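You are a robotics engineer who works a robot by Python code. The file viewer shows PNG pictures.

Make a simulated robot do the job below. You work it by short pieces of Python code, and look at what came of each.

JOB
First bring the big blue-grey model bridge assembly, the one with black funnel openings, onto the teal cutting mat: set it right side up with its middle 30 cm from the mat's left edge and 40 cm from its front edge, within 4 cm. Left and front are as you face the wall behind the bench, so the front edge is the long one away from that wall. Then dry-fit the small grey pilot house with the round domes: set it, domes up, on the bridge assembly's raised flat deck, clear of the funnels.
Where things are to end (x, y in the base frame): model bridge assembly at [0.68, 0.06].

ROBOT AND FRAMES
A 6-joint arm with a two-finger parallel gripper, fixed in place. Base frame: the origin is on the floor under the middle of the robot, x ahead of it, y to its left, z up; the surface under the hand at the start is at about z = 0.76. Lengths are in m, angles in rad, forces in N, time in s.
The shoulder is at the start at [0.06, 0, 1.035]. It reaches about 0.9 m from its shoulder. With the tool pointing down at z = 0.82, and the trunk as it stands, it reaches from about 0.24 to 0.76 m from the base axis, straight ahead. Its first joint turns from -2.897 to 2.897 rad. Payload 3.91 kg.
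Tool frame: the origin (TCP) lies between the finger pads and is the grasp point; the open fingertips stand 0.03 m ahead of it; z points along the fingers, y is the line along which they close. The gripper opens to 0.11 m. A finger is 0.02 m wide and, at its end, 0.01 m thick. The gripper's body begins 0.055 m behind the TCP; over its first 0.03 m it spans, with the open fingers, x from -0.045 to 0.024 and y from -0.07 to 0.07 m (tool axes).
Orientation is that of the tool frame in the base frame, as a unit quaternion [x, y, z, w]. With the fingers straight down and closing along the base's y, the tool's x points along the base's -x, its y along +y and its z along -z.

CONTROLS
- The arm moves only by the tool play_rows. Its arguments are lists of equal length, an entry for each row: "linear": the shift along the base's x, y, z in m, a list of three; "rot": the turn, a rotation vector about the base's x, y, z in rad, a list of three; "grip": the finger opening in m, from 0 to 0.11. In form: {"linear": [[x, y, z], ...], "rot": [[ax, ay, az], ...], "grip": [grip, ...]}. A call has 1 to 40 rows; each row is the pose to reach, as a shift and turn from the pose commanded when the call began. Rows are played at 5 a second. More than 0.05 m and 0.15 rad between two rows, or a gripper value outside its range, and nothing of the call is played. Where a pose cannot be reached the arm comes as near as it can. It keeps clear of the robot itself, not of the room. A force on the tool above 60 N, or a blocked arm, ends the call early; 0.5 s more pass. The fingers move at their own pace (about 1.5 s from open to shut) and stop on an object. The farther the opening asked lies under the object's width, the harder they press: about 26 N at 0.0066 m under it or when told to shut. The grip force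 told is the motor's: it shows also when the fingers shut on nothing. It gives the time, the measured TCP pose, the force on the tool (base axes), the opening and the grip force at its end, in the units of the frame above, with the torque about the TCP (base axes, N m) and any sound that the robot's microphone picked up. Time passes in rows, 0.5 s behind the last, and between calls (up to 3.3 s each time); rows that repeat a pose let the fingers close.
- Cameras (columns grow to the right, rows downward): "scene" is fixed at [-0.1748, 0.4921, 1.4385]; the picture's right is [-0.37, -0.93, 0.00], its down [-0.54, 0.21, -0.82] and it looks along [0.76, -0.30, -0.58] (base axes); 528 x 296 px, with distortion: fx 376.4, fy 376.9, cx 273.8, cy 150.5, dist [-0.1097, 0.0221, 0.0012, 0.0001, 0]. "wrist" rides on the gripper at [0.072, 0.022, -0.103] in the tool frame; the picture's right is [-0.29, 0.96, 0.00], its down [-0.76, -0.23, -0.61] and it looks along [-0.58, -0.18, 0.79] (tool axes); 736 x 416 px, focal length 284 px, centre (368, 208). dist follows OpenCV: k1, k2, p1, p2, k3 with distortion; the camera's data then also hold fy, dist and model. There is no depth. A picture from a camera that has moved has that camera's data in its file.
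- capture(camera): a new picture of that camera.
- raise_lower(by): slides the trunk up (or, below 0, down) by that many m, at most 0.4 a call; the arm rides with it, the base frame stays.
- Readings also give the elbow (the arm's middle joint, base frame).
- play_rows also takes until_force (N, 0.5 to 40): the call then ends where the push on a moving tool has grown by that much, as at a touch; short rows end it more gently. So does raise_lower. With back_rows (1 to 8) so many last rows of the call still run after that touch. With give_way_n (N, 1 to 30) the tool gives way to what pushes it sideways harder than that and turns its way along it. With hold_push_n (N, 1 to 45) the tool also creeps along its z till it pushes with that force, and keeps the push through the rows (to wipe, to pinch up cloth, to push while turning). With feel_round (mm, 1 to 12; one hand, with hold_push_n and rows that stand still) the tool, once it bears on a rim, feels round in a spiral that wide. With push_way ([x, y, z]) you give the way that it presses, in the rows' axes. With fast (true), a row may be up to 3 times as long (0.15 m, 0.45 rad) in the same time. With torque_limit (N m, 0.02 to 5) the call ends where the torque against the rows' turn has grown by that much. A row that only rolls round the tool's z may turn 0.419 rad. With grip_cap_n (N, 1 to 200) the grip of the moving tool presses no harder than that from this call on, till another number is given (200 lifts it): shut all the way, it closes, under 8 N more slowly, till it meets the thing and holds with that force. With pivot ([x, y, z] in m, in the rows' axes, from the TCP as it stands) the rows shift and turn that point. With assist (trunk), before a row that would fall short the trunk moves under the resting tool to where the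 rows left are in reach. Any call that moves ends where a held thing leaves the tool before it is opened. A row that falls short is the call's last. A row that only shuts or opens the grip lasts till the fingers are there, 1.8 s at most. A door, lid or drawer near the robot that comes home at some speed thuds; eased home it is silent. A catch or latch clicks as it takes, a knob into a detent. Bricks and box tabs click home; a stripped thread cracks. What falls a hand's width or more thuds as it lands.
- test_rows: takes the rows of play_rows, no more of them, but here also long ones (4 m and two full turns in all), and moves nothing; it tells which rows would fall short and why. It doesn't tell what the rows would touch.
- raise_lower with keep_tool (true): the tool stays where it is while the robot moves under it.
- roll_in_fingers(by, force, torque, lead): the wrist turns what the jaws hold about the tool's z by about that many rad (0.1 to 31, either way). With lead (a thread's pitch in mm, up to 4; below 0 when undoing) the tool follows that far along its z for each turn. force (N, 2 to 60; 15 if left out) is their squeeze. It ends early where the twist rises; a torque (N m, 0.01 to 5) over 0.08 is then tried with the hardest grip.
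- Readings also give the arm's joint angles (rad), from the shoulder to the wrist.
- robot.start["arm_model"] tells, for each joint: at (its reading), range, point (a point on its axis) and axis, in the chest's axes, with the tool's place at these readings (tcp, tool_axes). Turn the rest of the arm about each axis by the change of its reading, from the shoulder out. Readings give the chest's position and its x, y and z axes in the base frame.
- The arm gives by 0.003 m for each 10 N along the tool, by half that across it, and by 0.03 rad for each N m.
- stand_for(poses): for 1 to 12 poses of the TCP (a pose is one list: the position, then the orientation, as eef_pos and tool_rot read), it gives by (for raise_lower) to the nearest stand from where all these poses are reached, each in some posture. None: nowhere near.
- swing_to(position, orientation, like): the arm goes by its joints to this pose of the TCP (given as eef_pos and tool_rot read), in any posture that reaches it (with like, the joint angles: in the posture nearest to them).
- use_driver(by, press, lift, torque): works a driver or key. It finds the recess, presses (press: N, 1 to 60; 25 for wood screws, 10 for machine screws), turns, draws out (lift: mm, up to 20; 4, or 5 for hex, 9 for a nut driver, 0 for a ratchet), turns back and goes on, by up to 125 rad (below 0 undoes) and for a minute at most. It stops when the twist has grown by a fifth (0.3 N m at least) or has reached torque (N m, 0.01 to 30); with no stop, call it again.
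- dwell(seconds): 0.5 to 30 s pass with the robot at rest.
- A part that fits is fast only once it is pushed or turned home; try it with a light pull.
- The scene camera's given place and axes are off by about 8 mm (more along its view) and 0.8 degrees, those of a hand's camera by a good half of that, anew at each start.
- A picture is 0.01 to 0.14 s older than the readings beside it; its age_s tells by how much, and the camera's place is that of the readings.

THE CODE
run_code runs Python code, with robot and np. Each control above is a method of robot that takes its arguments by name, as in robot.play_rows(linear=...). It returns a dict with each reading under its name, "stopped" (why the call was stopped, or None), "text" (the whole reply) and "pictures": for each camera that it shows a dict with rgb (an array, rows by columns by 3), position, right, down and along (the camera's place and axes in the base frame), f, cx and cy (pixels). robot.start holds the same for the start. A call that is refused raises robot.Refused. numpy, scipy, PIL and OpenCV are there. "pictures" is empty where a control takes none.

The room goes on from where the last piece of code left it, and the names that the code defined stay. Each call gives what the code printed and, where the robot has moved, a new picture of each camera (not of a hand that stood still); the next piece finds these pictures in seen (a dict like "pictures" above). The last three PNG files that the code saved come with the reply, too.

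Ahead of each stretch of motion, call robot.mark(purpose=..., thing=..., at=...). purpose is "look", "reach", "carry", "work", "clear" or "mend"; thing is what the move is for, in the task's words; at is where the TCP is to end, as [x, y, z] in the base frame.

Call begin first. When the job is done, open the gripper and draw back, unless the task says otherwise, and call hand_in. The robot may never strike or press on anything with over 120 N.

Request:
begin()

```text
The code runs in /workdir/runs/start0.
t: 0.0
eef_pos: [0.4203, 0.2303, 1.0552]
tool_rot: [0.0, 1.0, -0.001, 0.0]
force: [-0.1, 0.0, -0.4]
wrist_torque: [0.01, 0.0, -0.02]
grip_width: 0.1099
gripper_force: 0.1
joint angles: [-0.569, 0.394, 0.0, 1.456, 0.0, 1.292, 0.569]
elbow: [0.1541, 0.0621, 1.3866]
trunk travel left (down, up): [-0.475, 0.115]
chest position: [0.0, 0.0011, 1.0344]
chest axes: [[1.0, 0.0, -0.0005], [0.0, 1.0, -0.0009], [0.0005, 0.0009, 1.0]]
at 0 s; pictures: scene, wrist
```

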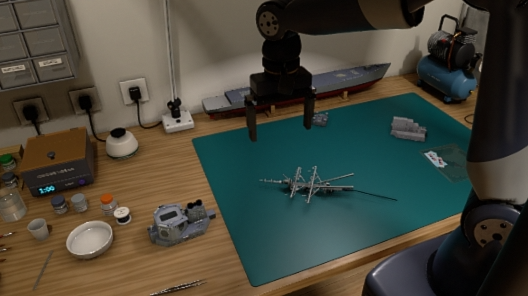

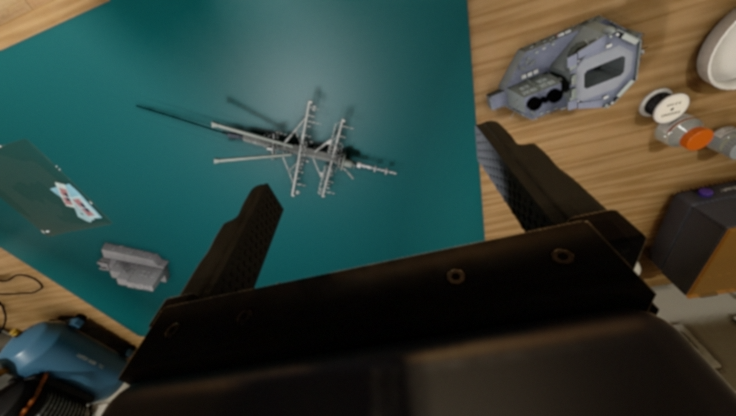

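```python
from PIL import Image
import cv2
print(robot.start.keys())
for k,p in robot.start['pictures'].items():
    print(k,{a:b for a,b in p.items() if a!='rgb'})
print(robot.start['arm_model'])
S=robot.start['pictures']['scene'];W=robot.start['pictures']['wrist']
def crop(p,box,sc,name,gamma=1.0):
    a=p['rgb'][box[1]:box[3],box[0]:box[2]]
    a=(255*(a/255.)**gamma).astype(np.uint8)
    a=cv2.resize(a,None,fx=sc,fy=sc,interpolation=cv2.INTER_CUBIC)
    Image.fromarray(a).save(name)
crop(S,(0,0,528,296),3,'a.png',0.8)
crop(W,(470,0,670,140),6,'b.png',0.8)
crop(S,(130,180,230,260),10,'c.png',0.8)
```

```text
dict_keys(['stopped', 'text', 't', 'eef_pos', 'tool_rot', 'force', 'wrist_torque', 'grip_width', 'gripper_force', 'joint angles', 'elbow', 'trunk travel left (down, up)', 'chest position', 'chest axes', 'pictures', 'arm_model'])
scene {'position': array([-0.1748,  0.4921,  1.4385]), 'right': array([-0.3654, -0.9308,  0.    ]), 'down': array([-0.5353,  0.2101, -0.8181]), 'along': array([ 0.7615, -0.299 , -0.5751]), 'f': 376.4, 'cx': 273.8, 'cy': 150.5, 'fy': 376.9, 'dist': array([-1.097e-01,  2.210e-02,  1.200e-03,  1.000e-04,  0.000e+00]), 'model': 'radial', 'age_s': 0.071}
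wrist {'position': array([0.3473, 0.2535, 1.1581]), 'right': array([ 0.2904,  0.9569, -0.0012]), 'down': array([ 0.76  , -0.2299,  0.6079]), 'along': array([ 0.5814, -0.1775, -0.794 ]), 'f': 283.8, 'cx': 368.0, 'cy': 208.0, 'age_s': 0.099}
{'at': [-0.56968, 0.3941, 0.0, 1.45595, 0.0, 1.29154, 0.56968], 'range': [[-2.86234, 2.86234], [-1.46608, 2.05949], [0.0, 0.0], [0.03491, 2.6529], [-2.86234, 2.86234], [-2.00713, 2.00713], [-3.00197, 3.00197]], 'point': [[0.0596, -0.0008, -0.1654], [0.0595, -0.001, 0.0002], [0.0948, 0.0216, 0.1011], [0.1537, 0.0591, 0.3479], [0.2338, 0.1105, 0.2895], [0.4188, 0.229, 0.2267], [0.4188, 0.229, 0.1567]], 'axis': [[0.0005, 0.0009, -1.0], [-0.5393, 0.8421, 0.0005], [0.0, 0.0, 0.0], [-0.5393, 0.8421, 0.0005], [0.8096, 0.5187, -0.2748], [-0.5393, 0.8421, 0.0005], [0.0006, 0.0009, -1.0]], 'slides': [False, False, False, False, False, False, False], 'tcp': [0.4189, 0.2292, 0.0217], 'tool_axes': [[-1.0, 0.0, -0.0006], [0.0, 1.0, 0.0009], [0.0006, 0.0009, -1.0]]}
at 0 s; pictures: a.png, b.png, c.png
```

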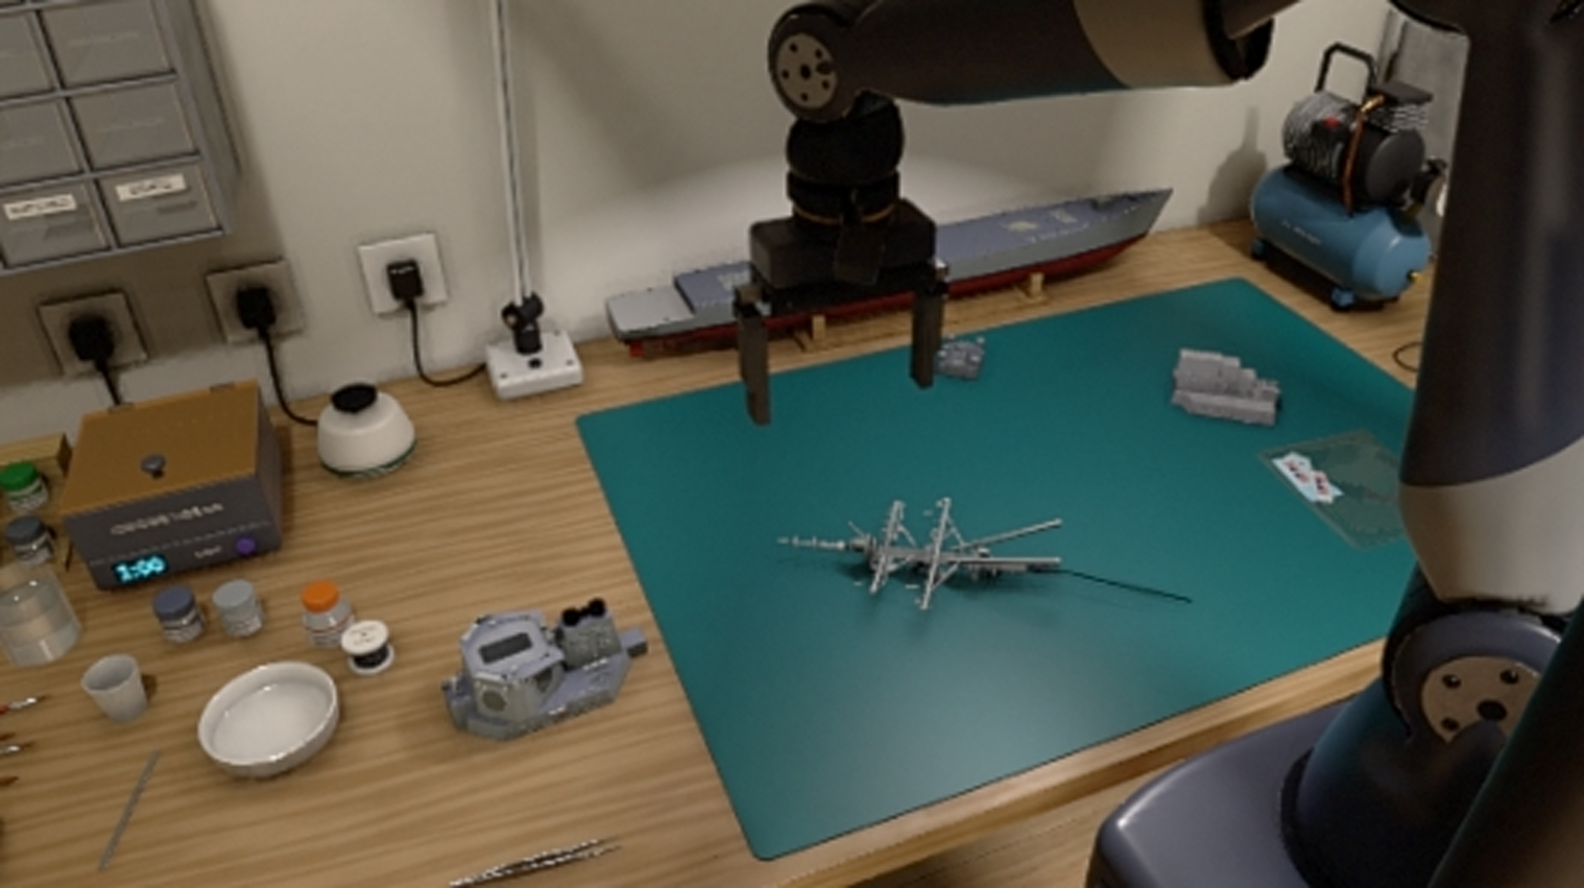

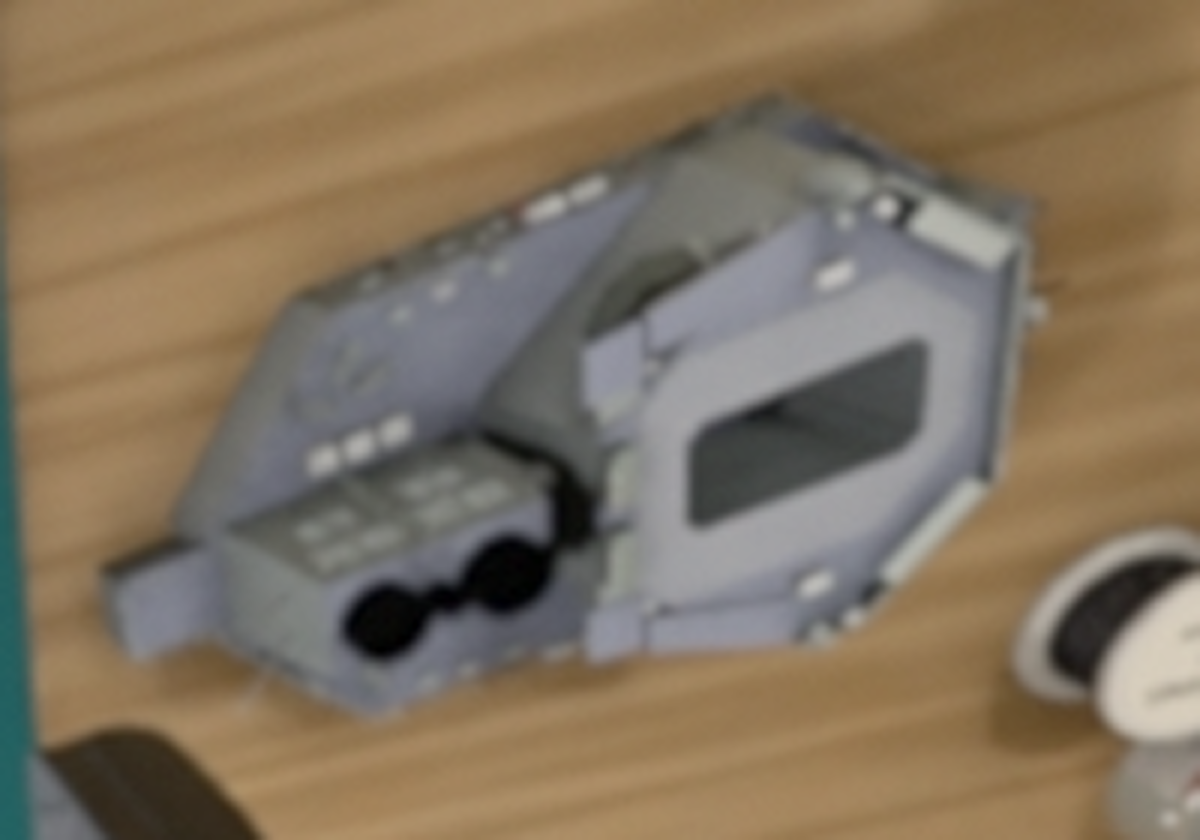

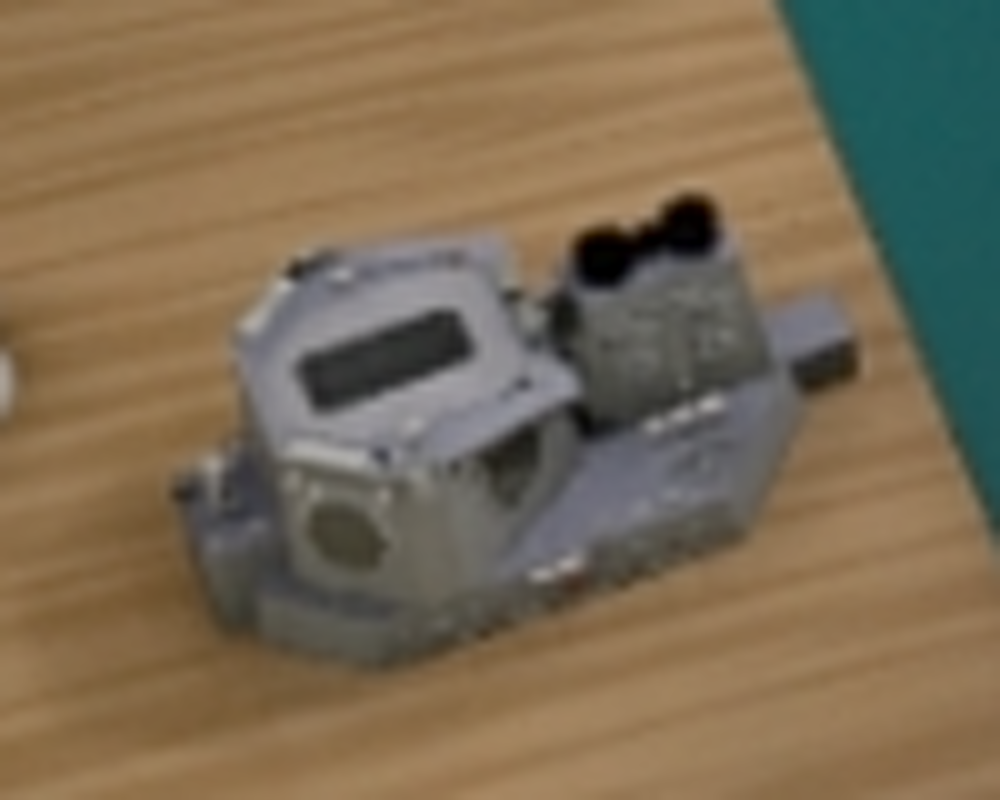

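```python
from scipy.spatial.transform import Rotation as R
def ray(p,u,v):
    if 'dist' in p:
        K=np.array([[p['f'],0,p['cx']],[0,p.get('fy',p['f']),p['cy']],[0,0,1]])
        x,y=cv2.undistortPoints(np.array([[[u,v]]],float),K,np.array(p['dist']))[0,0]
    else:
        x,y=(u-p['cx'])/p['f'],(v-p['cy'])/p['f']
    d=np.array(p['along'])+x*np.array(p['right'])+y*np.array(p['down'])
    return np.array(p['position']),d/np.linalg.norm(d)
def onz(p,u,v,z):
    o,d=ray(p,u,v);return o+d*(z-o[2])/d[2]
def proj(p,X):
    X=np.asarray(X,float)-p['position']
    x,y,z=X@p['right'],X@p['down'],X@p['along']
    x,y=x/z,y/z
    if 'dist' in p:
        k1,k2,p1,p2,k3=p['dist'];r=x*x+y*y;s=1+k1*r+k2*r*r+k3*r**3
        x,y=x*s+2*p1*x*y+p2*(r+2*x*x),y*s+p1*(r+2*y*y)+2*p2*x*y
    return np.array([p['cx']+p['f']*x,p['cy']+p.get('fy',p['f'])*y]).T
def tri(*obs):
    A=np.zeros((3,3));b=np.zeros(3);rs=[ray(*o) for o in obs]
    for o,d in rs:
        M=np.eye(3)-np.outer(d,d);A+=M;b+=M@o
    X=np.linalg.solve(A,b)
    return X,[round(float(np.linalg.norm(np.cross(X-o,d))),4) for o,d in rs]
np.set_printoptions(precision=4,suppress=True)
def un(box,sc,x,y): return (box[0]+(x+.5)/sc-.5,box[1]+(y+.5)/sc-.5)
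w=lambda x,y:(W,*un((470,0),6,x,y)); s=lambda x,y:(S,*un((130,180),10,x,y))
for n,a,b in [('fun aft',w(385,620),s(690,222)),('fun fwd',w(507,573),s(605,255)),
 ('slot1',w(925,338),s(315,415)),('slot2',w(925,440),s(293,360)),('slot3',w(693,530),s(460,305)),('slot4',w(688,432),s(475,355)),
 ('tail1',w(105,580),s(857,338)),('tail2',w(135,660),s(835,292)),('wing near',w(585,348),s(582,395)),('wing far',w(588,660),s(505,235)),
 ('base corner aft',w(300,305),s(750,500)),('white',w(565,200),s(555,570))]:
    print(n,*tri(a,b))
for n,u,v in [('FL',760/3,860/3),('BL',577/3,418/3),('BR',1243/3,277/3),('front',1380/3,640/3),('pilot',960/3,365/3),('other',1225/3,400/3)]:
    print(n,onz(S,u,v,0.76))
for u,v in [(467,2),(483,235),(2,48),(110,2),(140,336),(2,248)]:print(u,v,onz(W,u,v,0.76))
crop(S,(300,100,340,135),20,'a.png',0.8)
crop(S,(380,105,440,150),16,'b.png',0.8)
crop(W,(80,230,190,305),9,'c.png',0.8)
```

```text
fun aft [0.5086 0.4141 0.8169] [0.0051, 0.0051]
fun fwd [0.5058 0.4361 0.8162] [0.0045, 0.0045]
slot1 [0.4868 0.5101 0.8075] [0.0039, 0.0039]
slot2 [0.5053 0.5127 0.8091] [0.0036, 0.0036]
slot3 [0.5097 0.4724 0.8096] [0.0033, 0.0033]
slot4 [0.4918 0.471  0.8081] [0.0046, 0.0046]
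tail1 [0.5035 0.377  0.7698] [0.0063, 0.0063]
tail2 [0.5212 0.3801 0.7719] [0.0041, 0.0041]
wing near [0.47   0.4499 0.8086] [0.0041, 0.0041]
wing far [0.5328 0.4576 0.8069] [0.0036, 0.0036]
base corner aft [0.4581 0.4155 0.7721] [0.0053, 0.0053]
white [0.4539 0.4642 0.7712] [0.0046, 0.0046]
FL [0.2795 0.3597 0.76  ]
BL [0.8811 0.3655 0.76  ]
BR [ 0.8997 -0.5508  0.76  ]
front [ 0.2839 -0.2073  0.76  ]
pilot [ 0.8285 -0.0769  0.76  ]
other [ 0.6511 -0.3242  0.76  ]
467 2 [0.3895 0.3576 0.76  ]
483 235 [0.7642 0.3553 0.76  ]
2 48 [ 0.2696 -0.1961  0.76  ]
110 2 [ 0.2717 -0.0305  0.76  ]
140 336 [ 0.8774 -0.5521  0.76  ]
2 248 [ 0.5242 -0.5598  0.76  ]
at 0 s; pictures: a.png, b.png, c.png
```

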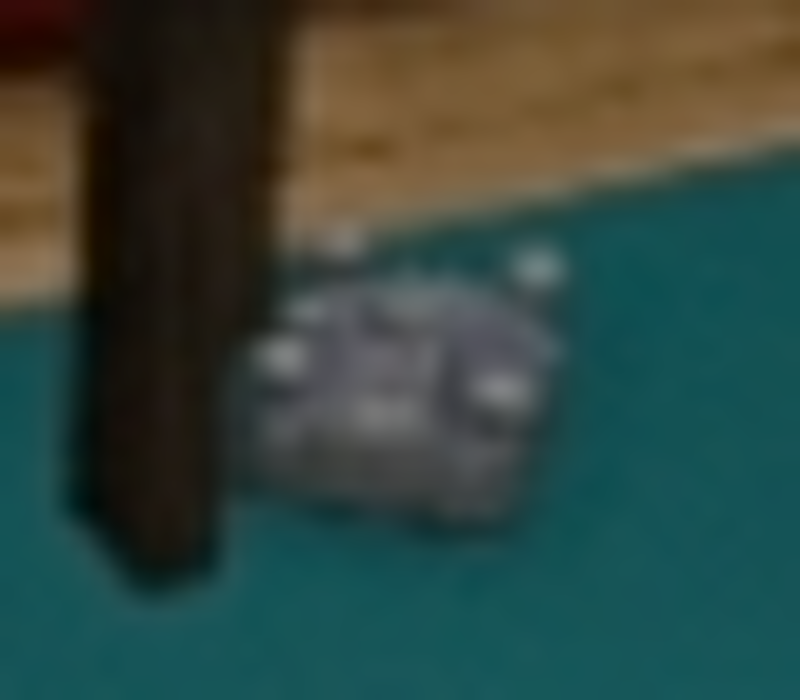

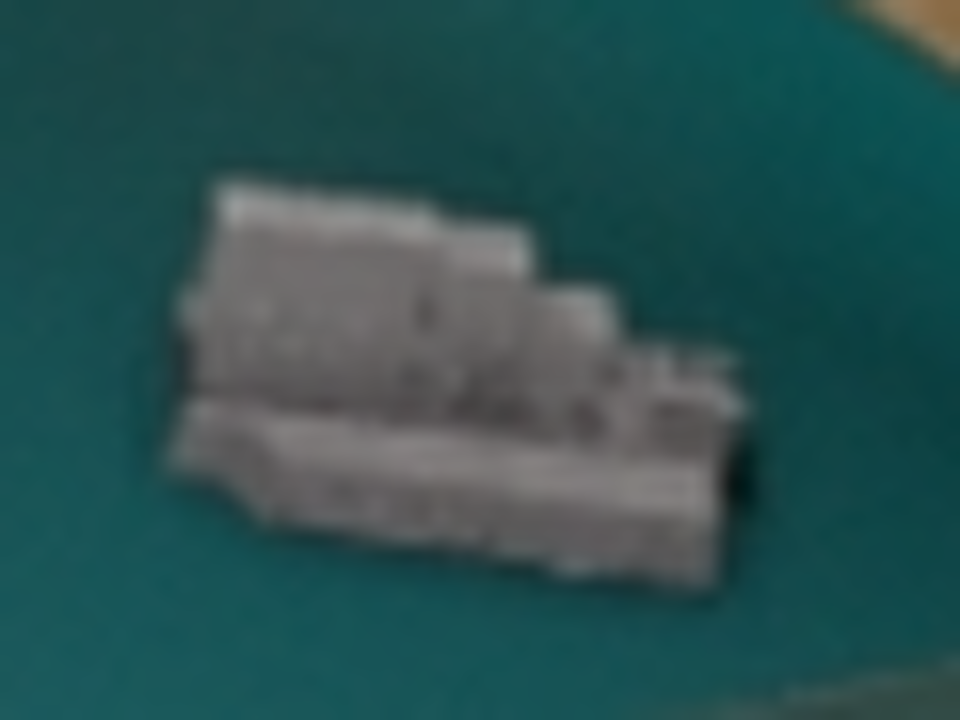

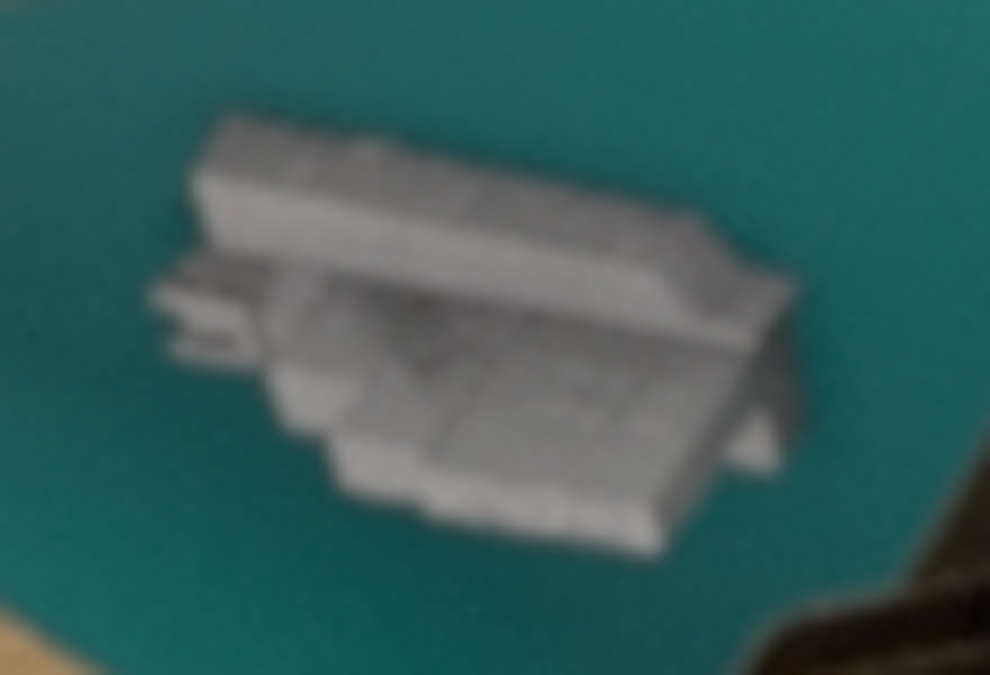

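```python
from scipy.spatial.transform import Slerp
from scipy.interpolate import CubicSpline
R0=R.from_quat([0,1,0,0])
cmd={'p':np.array(robot.start['eef_pos'],float),'R':R.from_quat(robot.start['tool_rot']),'g':0.11}
def yawR(deg): return R.from_euler('z',deg,degrees=True)*R0
def smooth(t): return t*t*(3-2*t)
def plan(p1,R1=None,g=None,via=None,n=None,vmax=0.04,wmax=0.135,rspan=(0,1),gspan=(0,1),hold=0):
    """Bezier path (via = control points), eased in time."""
    p0,Ra,g0=cmd['p'],cmd['R'],cmd['g']
    R1=Ra if R1 is None else R1; g=g0 if g is None else g
    P=np.array([p0]+list(via or [])+[p1],float)
    def bez(t):
        Q=P.copy()
        while len(Q)>1: Q=Q[:-1]*(1-t)+Q[1:]*t
        return Q[0]
    ts=np.linspace(0,1,200);pts=np.array([bez(t) for t in ts])
    L=np.r_[0,np.cumsum(np.linalg.norm(np.diff(pts,axis=0),axis=1))]
    rv=(R1*Ra.inv()).as_rotvec()
    for N in ([n] if n else range(2,41)):
        u=np.arange(1,N+1)/N; sm=smooth(u)
        lin=np.array([bez(np.interp(x*L[-1],L,ts)) if L[-1]>1e-6 else p0 for x in sm])-p0
        fr=smooth(np.clip((u-rspan[0])/(rspan[1]-rspan[0]),0,1))
        rot=fr[:,None]*rv
        if np.linalg.norm(np.diff(np.vstack([[0,0,0],lin]),axis=0),axis=1).max()<=vmax and np.linalg.norm(np.diff(np.vstack([[0,0,0],rot]),axis=0),axis=1).max()<=wmax: break
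    gr=g0+(g-g0)*np.clip((u-gspan[0])/(gspan[1]-gspan[0]),0,1)
    rows=dict(linear=lin.tolist(),rot=rot.tolist(),grip=np.clip(gr,0,0.11).tolist())
    for _ in range(hold):
        for k in rows: rows[k].append(rows[k][-1])
    return rows
log=[]
def play(rows,**kw):
    r=robot.play_rows(**rows,**kw)
    if r['stopped']:
        cmd['p']=np.array(r['eef_pos'],float);cmd['R']=R.from_quat(r['tool_rot'])
    else:
        cmd['p']=cmd['p']+rows['linear'][-1];cmd['R']=R.from_rotvec(rows['rot'][-1])*cmd['R']
    cmd['g']=rows['grip'][-1]
    log.append(r);print(r['text']);return r
rows=plan([0.502,0.455,0.895],yawR(97),via=[[0.48,0.42,1.02]])
print(len(rows['grip']),robot.test_rows(**rows)['text'])
robot.mark(purpose='reach',thing='model bridge assembly',at=[0.502,0.465,0.795])
r=play(rows)
```

```text
19 every row is in reach
t: 4.8
eef_pos: [0.5004, 0.4555, 0.8964]
tool_rot: [0.749, -0.662, 0.001, 0.003]
force: [0.0, 0.2, -0.2]
wrist_torque: [-0.04, -0.01, -0.01]
grip_width: 0.1099
gripper_force: 0.1
joint angles: [-0.801, 1.129, 0.0, 0.703, -0.002, 1.314, -0.89]
elbow: [0.2807, 0.2262, 1.218]
joints allow a turn about the tool's z of: [3.84, -2.094]
trunk travel left (down, up): [-0.475, 0.115]
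chest position: [0.0002, 0.0024, 1.0348]
chest axes: [[1.0, 0.0, -0.0008], [0.0, 1.0, -0.0016], [0.0008, 0.0016, 1.0]]
at 5 s; pictures: scene, wrist
```

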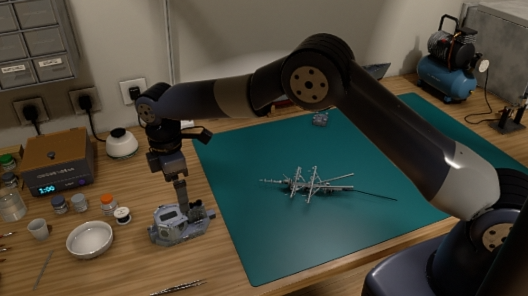

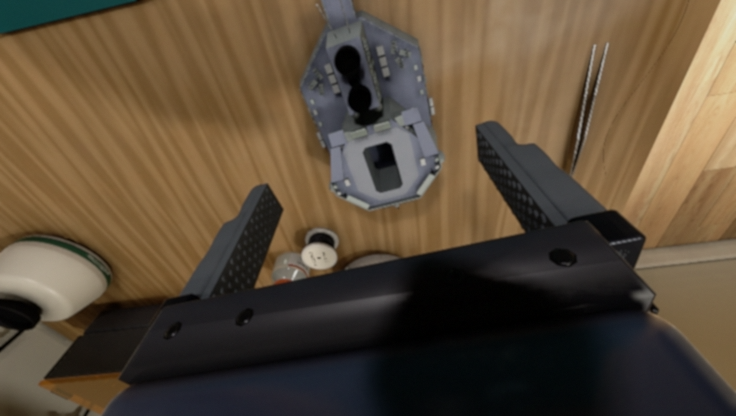

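```python
W1=seen['wrist'];S1=seen['scene']
print({a:b for a,b in W1.items() if a!='rgb'})
crop(W1,(280,0,470,220),5,'a.png',0.75)
acc=[S1['rgb'].astype(float)]+[robot.capture(camera='scene')['pictures']['scene']['rgb'].astype(float) for _ in range(5)]
S1=dict(S1);S1['rgb']=np.mean(acc,0)
crop(S1,(300,100,340,135),20,'b.png',0.8)
crop(S1,(130,100,230,260),6,'c.png',0.7)
pp=np.array(r['eef_pos']);RR=R.from_quat(r['tool_rot'])
for y in (0.055,0.065,-0.055,-0.065):
    for x in (0.01,-0.01): print(x,y,proj(W1,pp+RR.apply([x,y,0.03])))
```

```text
{'position': array([0.4876, 0.3822, 0.9992]), 'right': array([-0.985 ,  0.1725,  0.0026]), 'down': array([0.1391, 0.7856, 0.6028]), 'along': array([ 0.1019,  0.5942, -0.7979]), 'f': 283.8, 'cx': 368.0, 'cy': 208.0, 'age_s': 0.072}
0.01 0.055 [471.7378 121.4567]
-0.01 0.055 [474.8161 157.6676]
0.01 0.065 [493.4556 115.362 ]
-0.01 0.065 [494.8298 152.5027]
0.01 -0.055 [265.5968 179.3068]
-0.01 -0.055 [282.7377 207.2376]
0.01 -0.065 [249.3971 183.853 ]
-0.01 -0.065 [267.4793 211.1754]
at 5 s; pictures: a.png, b.png, c.png
```

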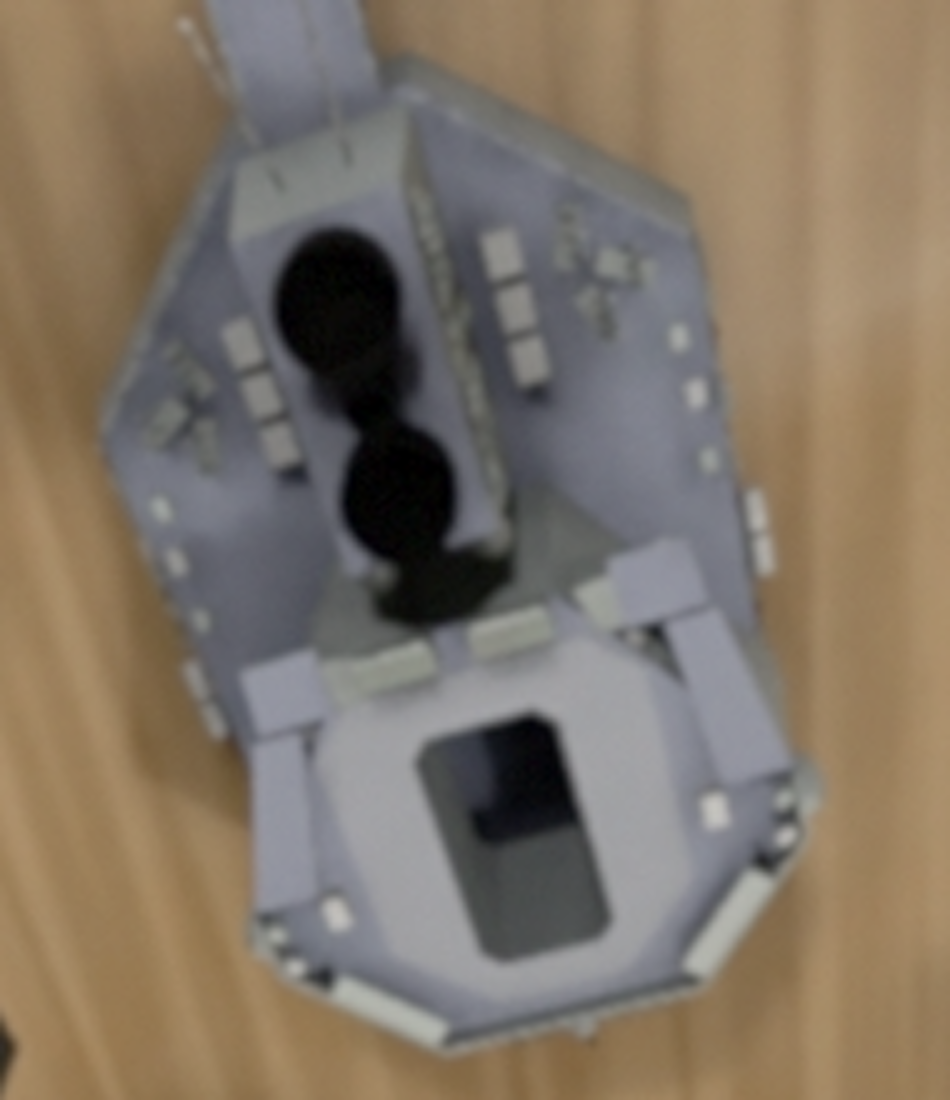

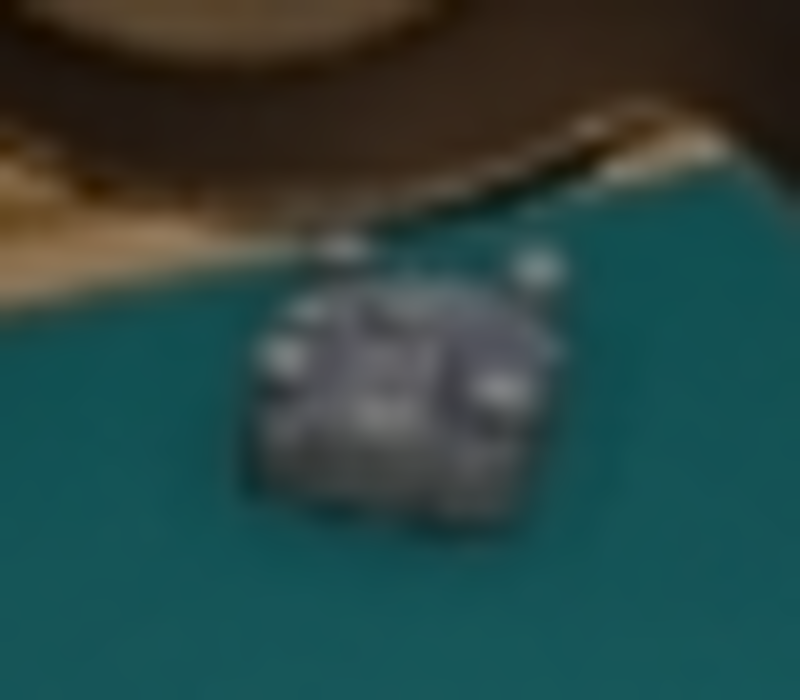

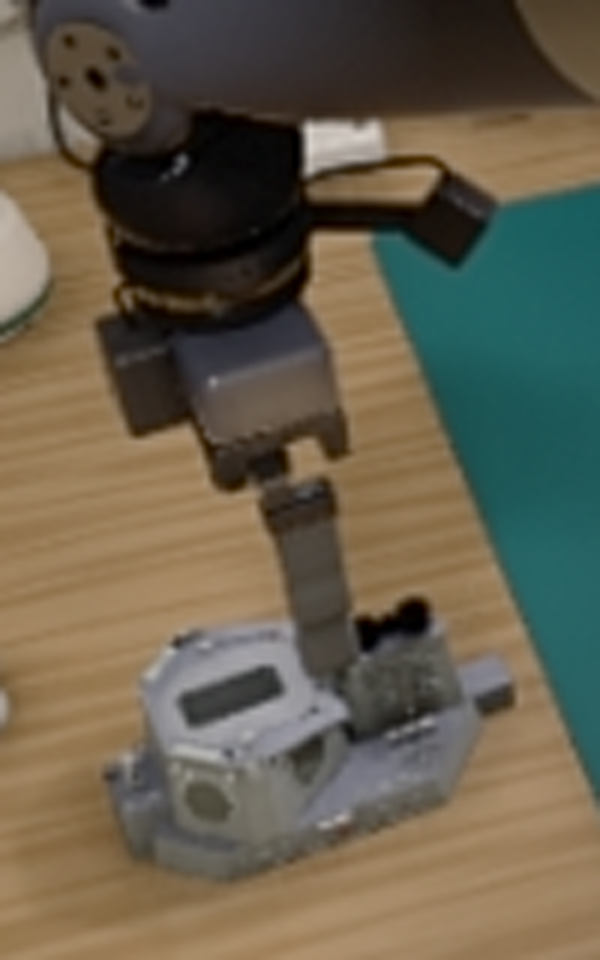

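```python
crop(W1,(460,110,520,175),12,'a.png',0.6)
crop(W1,(235,170,295,235),12,'b.png',0.6)
w1=lambda x,y:(W1,*un((280,0),5,x,y))
F={'fun aft':[w(385,620),s(690,222),w1(338,295)],'fun fwd':[w(507,573),s(605,255),w1(398,492)],
'slot1':[w(927,335),s(315,415),w1(618,937)],'slot2':[w(927,443),s(293,360),w1(487,970)],'slot3':[w(690,533),s(460,305),w1(413,745)],'slot4':[w(688,430),s(475,355),w1(550,703)],
'wing near':[w(585,348),s(582,395),w1(685,537)],'wing far':[w(588,660),s(505,235),w1(242,668)],
'base aft near':[w(305,308),s(750,500),w1(690,228)],'base aft far':[w(375,712),w1(105,440)],'white':[w(565,200),s(555,570),w1(760,532)],
'box near':[w(836,273),w1(714,810)],'box far':[w(815,583),w1(338,914)],'box mid':[w(360,447),s(685,415),w1(515,308)],
'bow near':[w(1020,250),w1(700,985)],'bow far':[w(992,482),w1(450,1045)],'funnel corner':[w(325,578),w1(402,180)],'funnel base':[w(228,525),w1(408,110)]}
for n,o in F.items():
    print(n,*tri(*[x for x in o if x[0] is not S]))
```

```text
fun aft [0.5041 0.4095 0.8173] [0.0001, 0.0001]
fun fwd [0.5017 0.4321 0.8167] [0.0004, 0.0004]
slot1 [0.481  0.5037 0.8134] [0.0012, 0.0012]
slot2 [0.5021 0.5088 0.8111] [0.0005, 0.0005]
slot3 [0.5067 0.4686 0.8109] [0.0005, 0.0005]
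slot4 [0.4865 0.4656 0.8108] [0.0006, 0.0006]
wing near [0.4662 0.4458 0.8103] [0.0006, 0.0006]
wing far [0.5285 0.4539 0.8086] [0.0006, 0.0006]
base aft near [0.4573 0.4169 0.7627] [0.0014, 0.0014]
base aft far [0.548  0.4303 0.769 ] [0.0001, 0.0001]
white [0.4502 0.4598 0.7727] [0.0006, 0.0006]
box near [0.4651 0.4847 0.814 ] [0.0005, 0.0005]
box far [0.523  0.4926 0.8132] [0.0009, 0.0009]
box mid [0.4837 0.4212 0.7776] [0.0003, 0.0003]
bow near [0.4694 0.5126 0.8176] [0.0008, 0.0008]
bow far [0.5094 0.5159 0.8196] [0.0007, 0.0007]
funnel corner [0.4949 0.4003 0.8116] [0.0, 0.0]
funnel base [0.4939 0.3964 0.7726] [0.0002, 0.0002]
at 5 s; pictures: a.png, b.png
```

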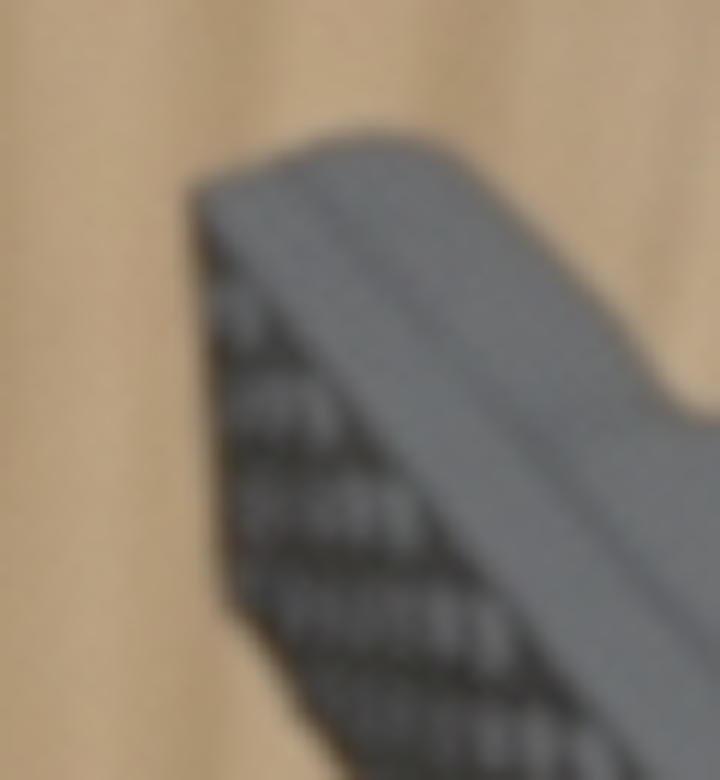

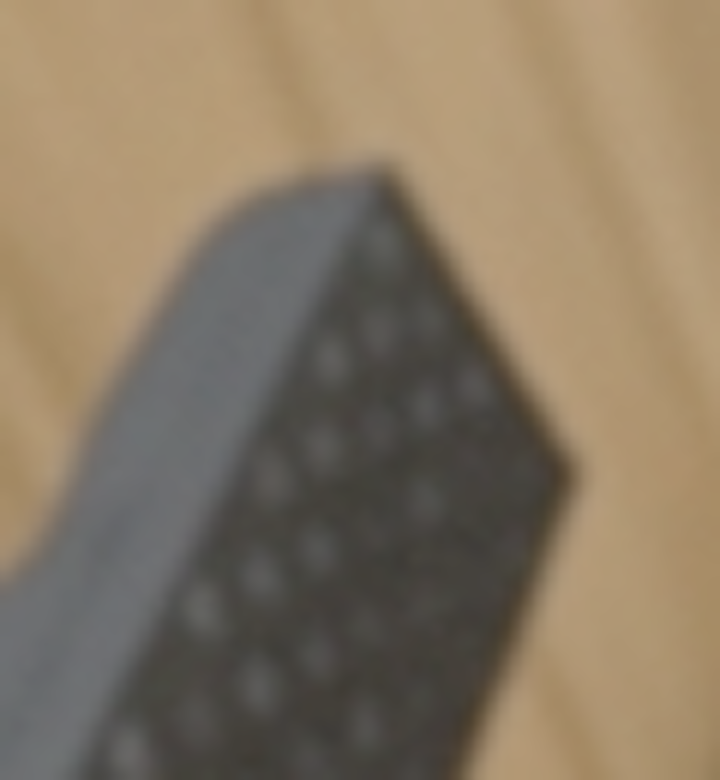

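```python
from scipy.optimize import least_squares
def tag(p,r):
    p['tp']=np.array(r['eef_pos'],float);p['tR']=R.from_quat(r['tool_rot']);return p
tag(W,robot.start);tag(W1,r)
def corr(p,e):
    q=dict(p);A=np.array([p['right'],p['down'],p['along']]).T
    U,_,Vt=np.linalg.svd(A);A=U@Vt
    q['position']=np.array(p['position'])+A@e[:3]
    B=A@R.from_rotvec(e[3:]).as_matrix()
    q['right'],q['down'],q['along']=B.T
    return q
tips=[([0.01,0.055,0.03],un((460,110),12,188,182)),([-0.01,0.055,0.03],un((460,110),12,226,603)),([0.01,-0.055,0.03],un((235,170),12,390,158)),([-0.01,-0.055,0.03],un((235,170),12,584,478))]
def ba(F):
    names=list(F);X0=np.array([tri(*F[n])[0] for n in names])
    def res(x):
        ew,es=x[:6],x[6:12];X=x[12:].reshape(-1,3);out=[ew[:3]/0.003,ew[3:]/0.005,es[:3]/0.007,es[3:]/0.009]
        cache={}
        for n,P in zip(names,X):
            for p,u,v in F[n]:
                if id(p) not in cache: cache[id(p)]=corr(p,es if 'dist' in p else ew)
                out.append((proj(cache[id(p)],P)-[u,v])/0.7)
        c=corr(W1,ew)
        for t,uv in tips: out.append((proj(c,W1['tp']+W1['tR'].apply(t))-uv)/0.7)
        return np.concatenate(out)
    o=least_squares(res,np.r_[np.zeros(12),X0.ravel()],loss='soft_l1',x_scale=0.003)
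    return o.x[:6],o.x[6:12],dict(zip(names,o.x[12:].reshape(-1,3))),o
ew,es,X,o=ba(F)
print(ew,es,o.cost,o.fun[-8:])
ax=np.array([np.cos(np.radians(97)),np.sin(np.radians(97)),0]);lat=np.array([ax[1],-ax[0],0]);c0=np.array([0.5,0.455,0])
for n in X: print(n,X[n],'  ax %.4f lat %.4f'%((X[n]-c0)@ax,(X[n]-c0)@lat))
def ortho(p,z,c,half,res=0.00025,ang=0,gamma=0.75):
    n=int(2*half/res);g=(np.arange(n)-n/2)*res
    a=np.radians(ang);up=np.array([np.cos(a),np.sin(a),0]);rt=np.array([np.sin(a),-np.cos(a),0])
    P=np.array([c[0],c[1],z])+g[None,:,None]*rt-g[:,None,None]*up
    uv=proj(p,P.reshape(-1,3)).reshape(n,n,2).astype(np.float32)
    im=cv2.remap((255*(p['rgb']/255.)**gamma).astype(np.uint8),uv[...,0],uv[...,1],cv2.INTER_CUBIC)
    for k in range(-int(half/0.01),int(half/0.01)+1):
        t=int(n/2+k*0.01/res);col=(255,0,0) if k==0 else (255,255,0)
        for m in range(0,n,8):
            if 0<=t<n: im[t,m]=col;im[m,t]=col
    return im
Image.fromarray(np.hstack([ortho(corr(W1,ew),0.772,c0,0.1,ang=97),ortho(corr(W1,ew),0.811,c0,0.1,ang=97)])).save('a.png')
Image.fromarray(np.hstack([ortho(corr(W,ew),0.772,c0,0.1,ang=97),ortho(corr(S,es),0.772,c0,0.1,ang=97)])).save('b.png')
Image.fromarray(np.hstack([ortho(corr(S1,es),0.762,[0.83,-0.075],0.08),ortho(corr(S1,es),0.78,[0.83,-0.075],0.08)])).save('c.png')
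```

```text
[-0.002  -0.0021  0.0015 -0.0027  0.005   0.0046] [ 0.0041  0.0012 -0.0005 -0.003   0.0056  0.0044] 14.688793644411117 [-0.0498 -1.4781 -0.574   0.2285 -0.7405 -0.3163  0.9035  1.46  ]
fun aft [0.5044 0.4088 0.8179]   ax -0.0464 lat -0.0012
fun fwd [0.502  0.4314 0.8172]   ax -0.0237 lat -0.0009
slot1 [0.4819 0.5044 0.8112]   ax 0.0513 lat -0.0120
slot2 [0.5026 0.5082 0.8105]   ax 0.0525 lat 0.0090
slot3 [0.507  0.4678 0.8106]   ax 0.0119 lat 0.0085
slot4 [0.4871 0.4653 0.8101]   ax 0.0117 lat -0.0115
wing near [0.4668 0.4456 0.8095]   ax -0.0053 lat -0.0341
wing far [0.5283 0.4528 0.8094]   ax -0.0056 lat 0.0278
base aft near [0.458  0.4163 0.7679]   ax -0.0333 lat -0.0464
base aft far [0.5469 0.4288 0.7722]   ax -0.0317 lat 0.0434
white [0.4508 0.4597 0.7723]   ax 0.0106 lat -0.0483
box near [0.4657 0.4846 0.8128]   ax 0.0336 lat -0.0304
box far [0.5231 0.4914 0.8137]   ax 0.0333 lat 0.0274
box mid [0.484  0.4209 0.7775]   ax -0.0319 lat -0.0200
bow near [0.4701 0.5126 0.8162]   ax 0.0609 lat -0.0226
bow far [0.5101 0.5158 0.8184]   ax 0.0592 lat 0.0174
funnel corner [0.4954 0.3998 0.8114]   ax -0.0542 lat -0.0113
funnel base [0.4943 0.396  0.7732]   ax -0.0579 lat -0.0129
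at 5 s; pictures: a.png, b.png, c.png
```

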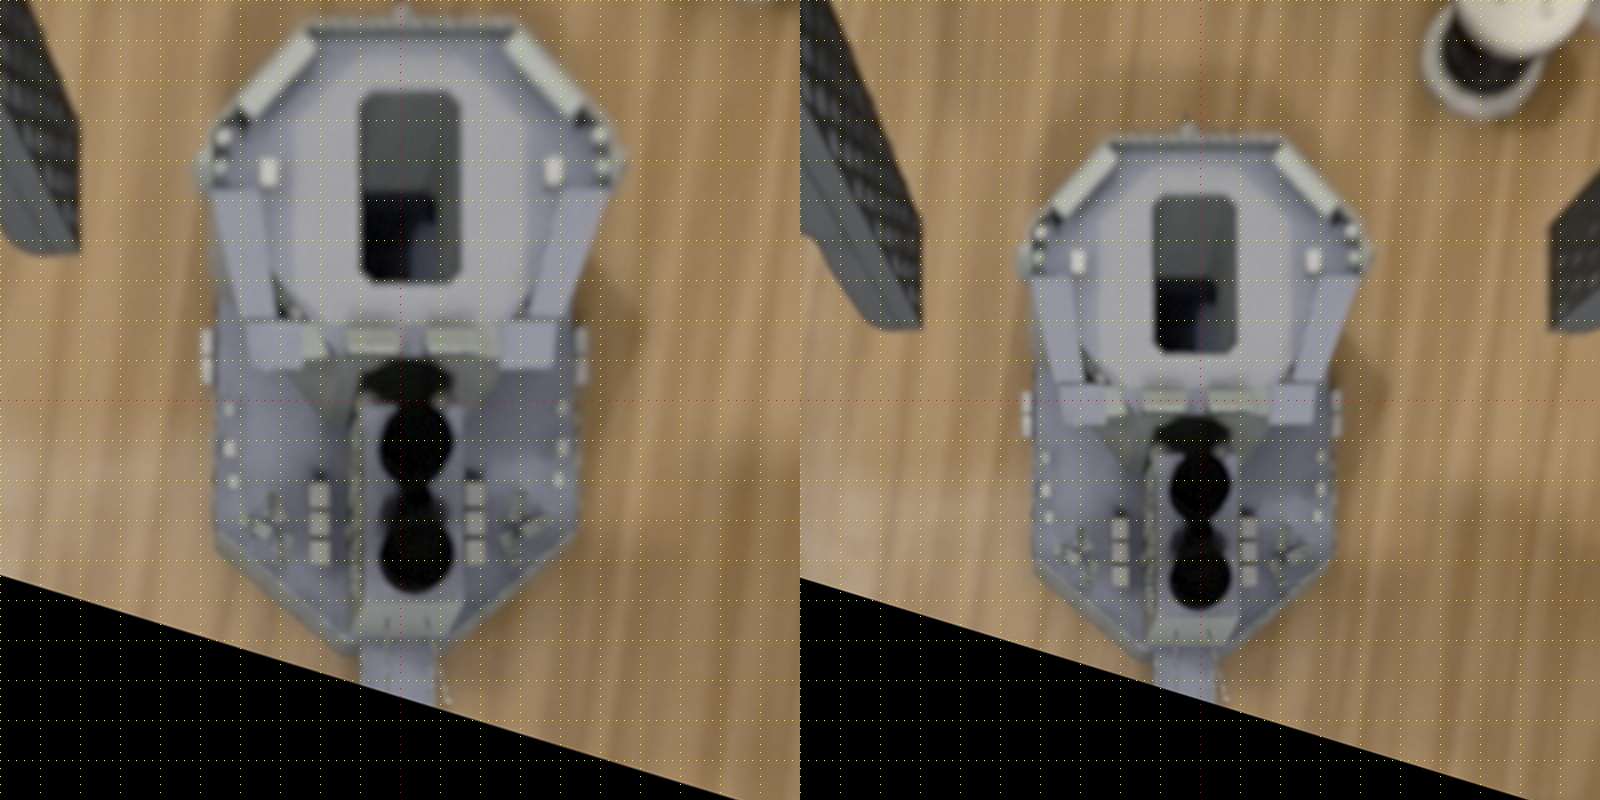

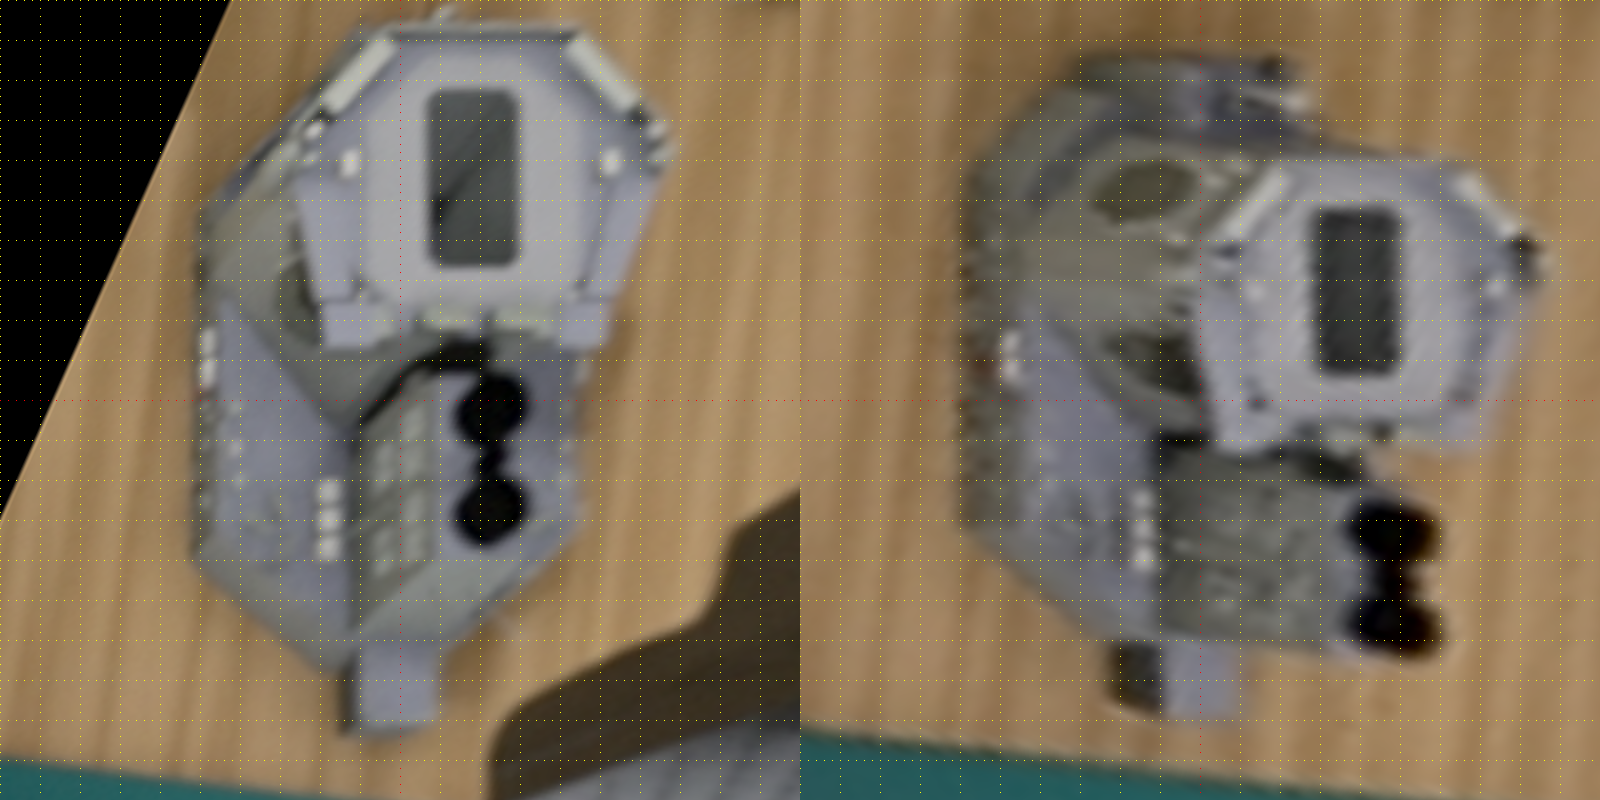

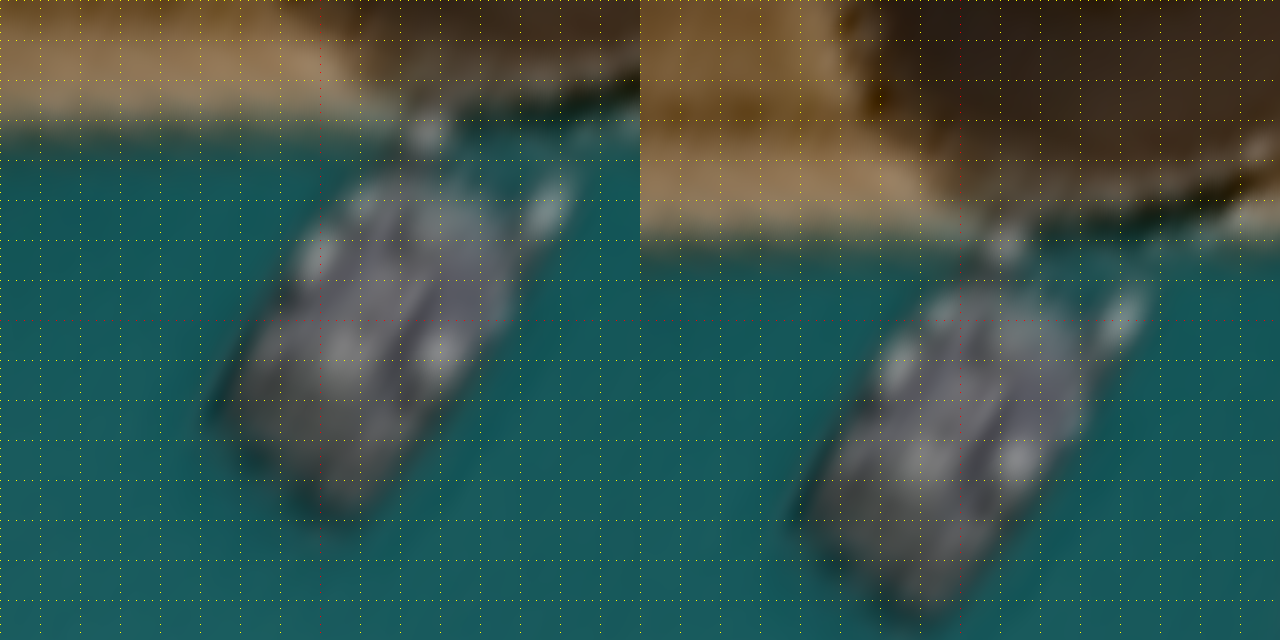

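```python
def meas(): return np.array(log[-1]['eef_pos'],float)
G=c0+0.028*ax-0.0016*lat+[0,0,0.7955]
off=cmd['p']-meas()
rows=plan(G+off,yawR(97.4),via=[G+off+[0,0,0.085],G+off+[0,0,0.06]],n=9)
print(G,off,robot.test_rows(**rows)['text'])
robot.mark(purpose='reach',thing='model bridge assembly',at=G.tolist())
r=play(rows)
```

```text
[0.495  0.4826 0.7955] [ 0.0016 -0.0005 -0.0014] every row is in reach
t: 6.9
eef_pos: [0.4957, 0.4832, 0.8032]
tool_rot: [0.75, -0.661, 0.007, -0.009]
force: [-3.1, -2.4, 16.3]
wrist_torque: [0.0, -0.86, -0.11]
grip_width: 0.1094
gripper_force: 0.0
joint angles: [-0.84, 1.309, 0.0, 0.634, -0.014, 1.18, -0.852]
elbow: [0.2913, 0.2578, 1.1587]
joints allow a turn about the tool's z of: [3.84, -2.094]
trunk travel left (down, up): [-0.475, 0.115]
chest position: [0.0002, 0.0001, 1.0354]
chest axes: [[1.0, 0.0, 0.0002], [0.0, 1.0, -0.0007], [-0.0002, 0.0007, 1.0]]
at 7 s; pictures: scene, wrist
```

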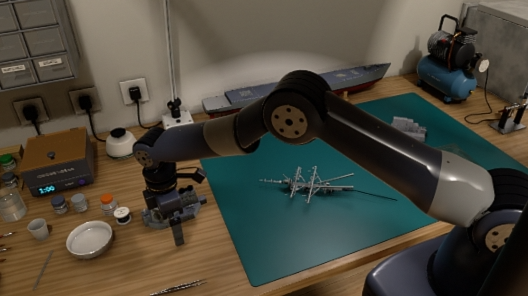

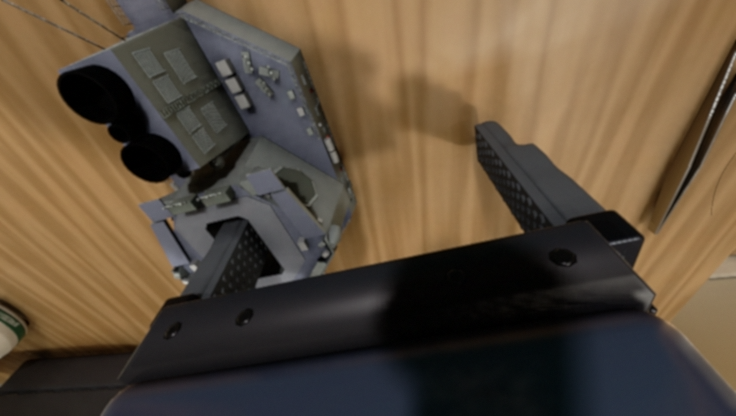

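```python
W2=tag(seen['wrist'],r);S2=seen['scene']
print(r['stopped'],W2['age_s'])
crop(W2,(0,0,400,340),3,'a.png',0.7)
crop(S2,(120,140,240,260),8,'b.png',0.6)
Image.fromarray(np.hstack([ortho(corr(W2,ew),0.772,c0+0.04*lat,0.1,ang=97),ortho(corr(W2,ew),0.811,c0+0.04*lat,0.1,ang=97)])).save('c.png')
```

```text
None 0.085
at 7 s; pictures: a.png, b.png, c.png
```

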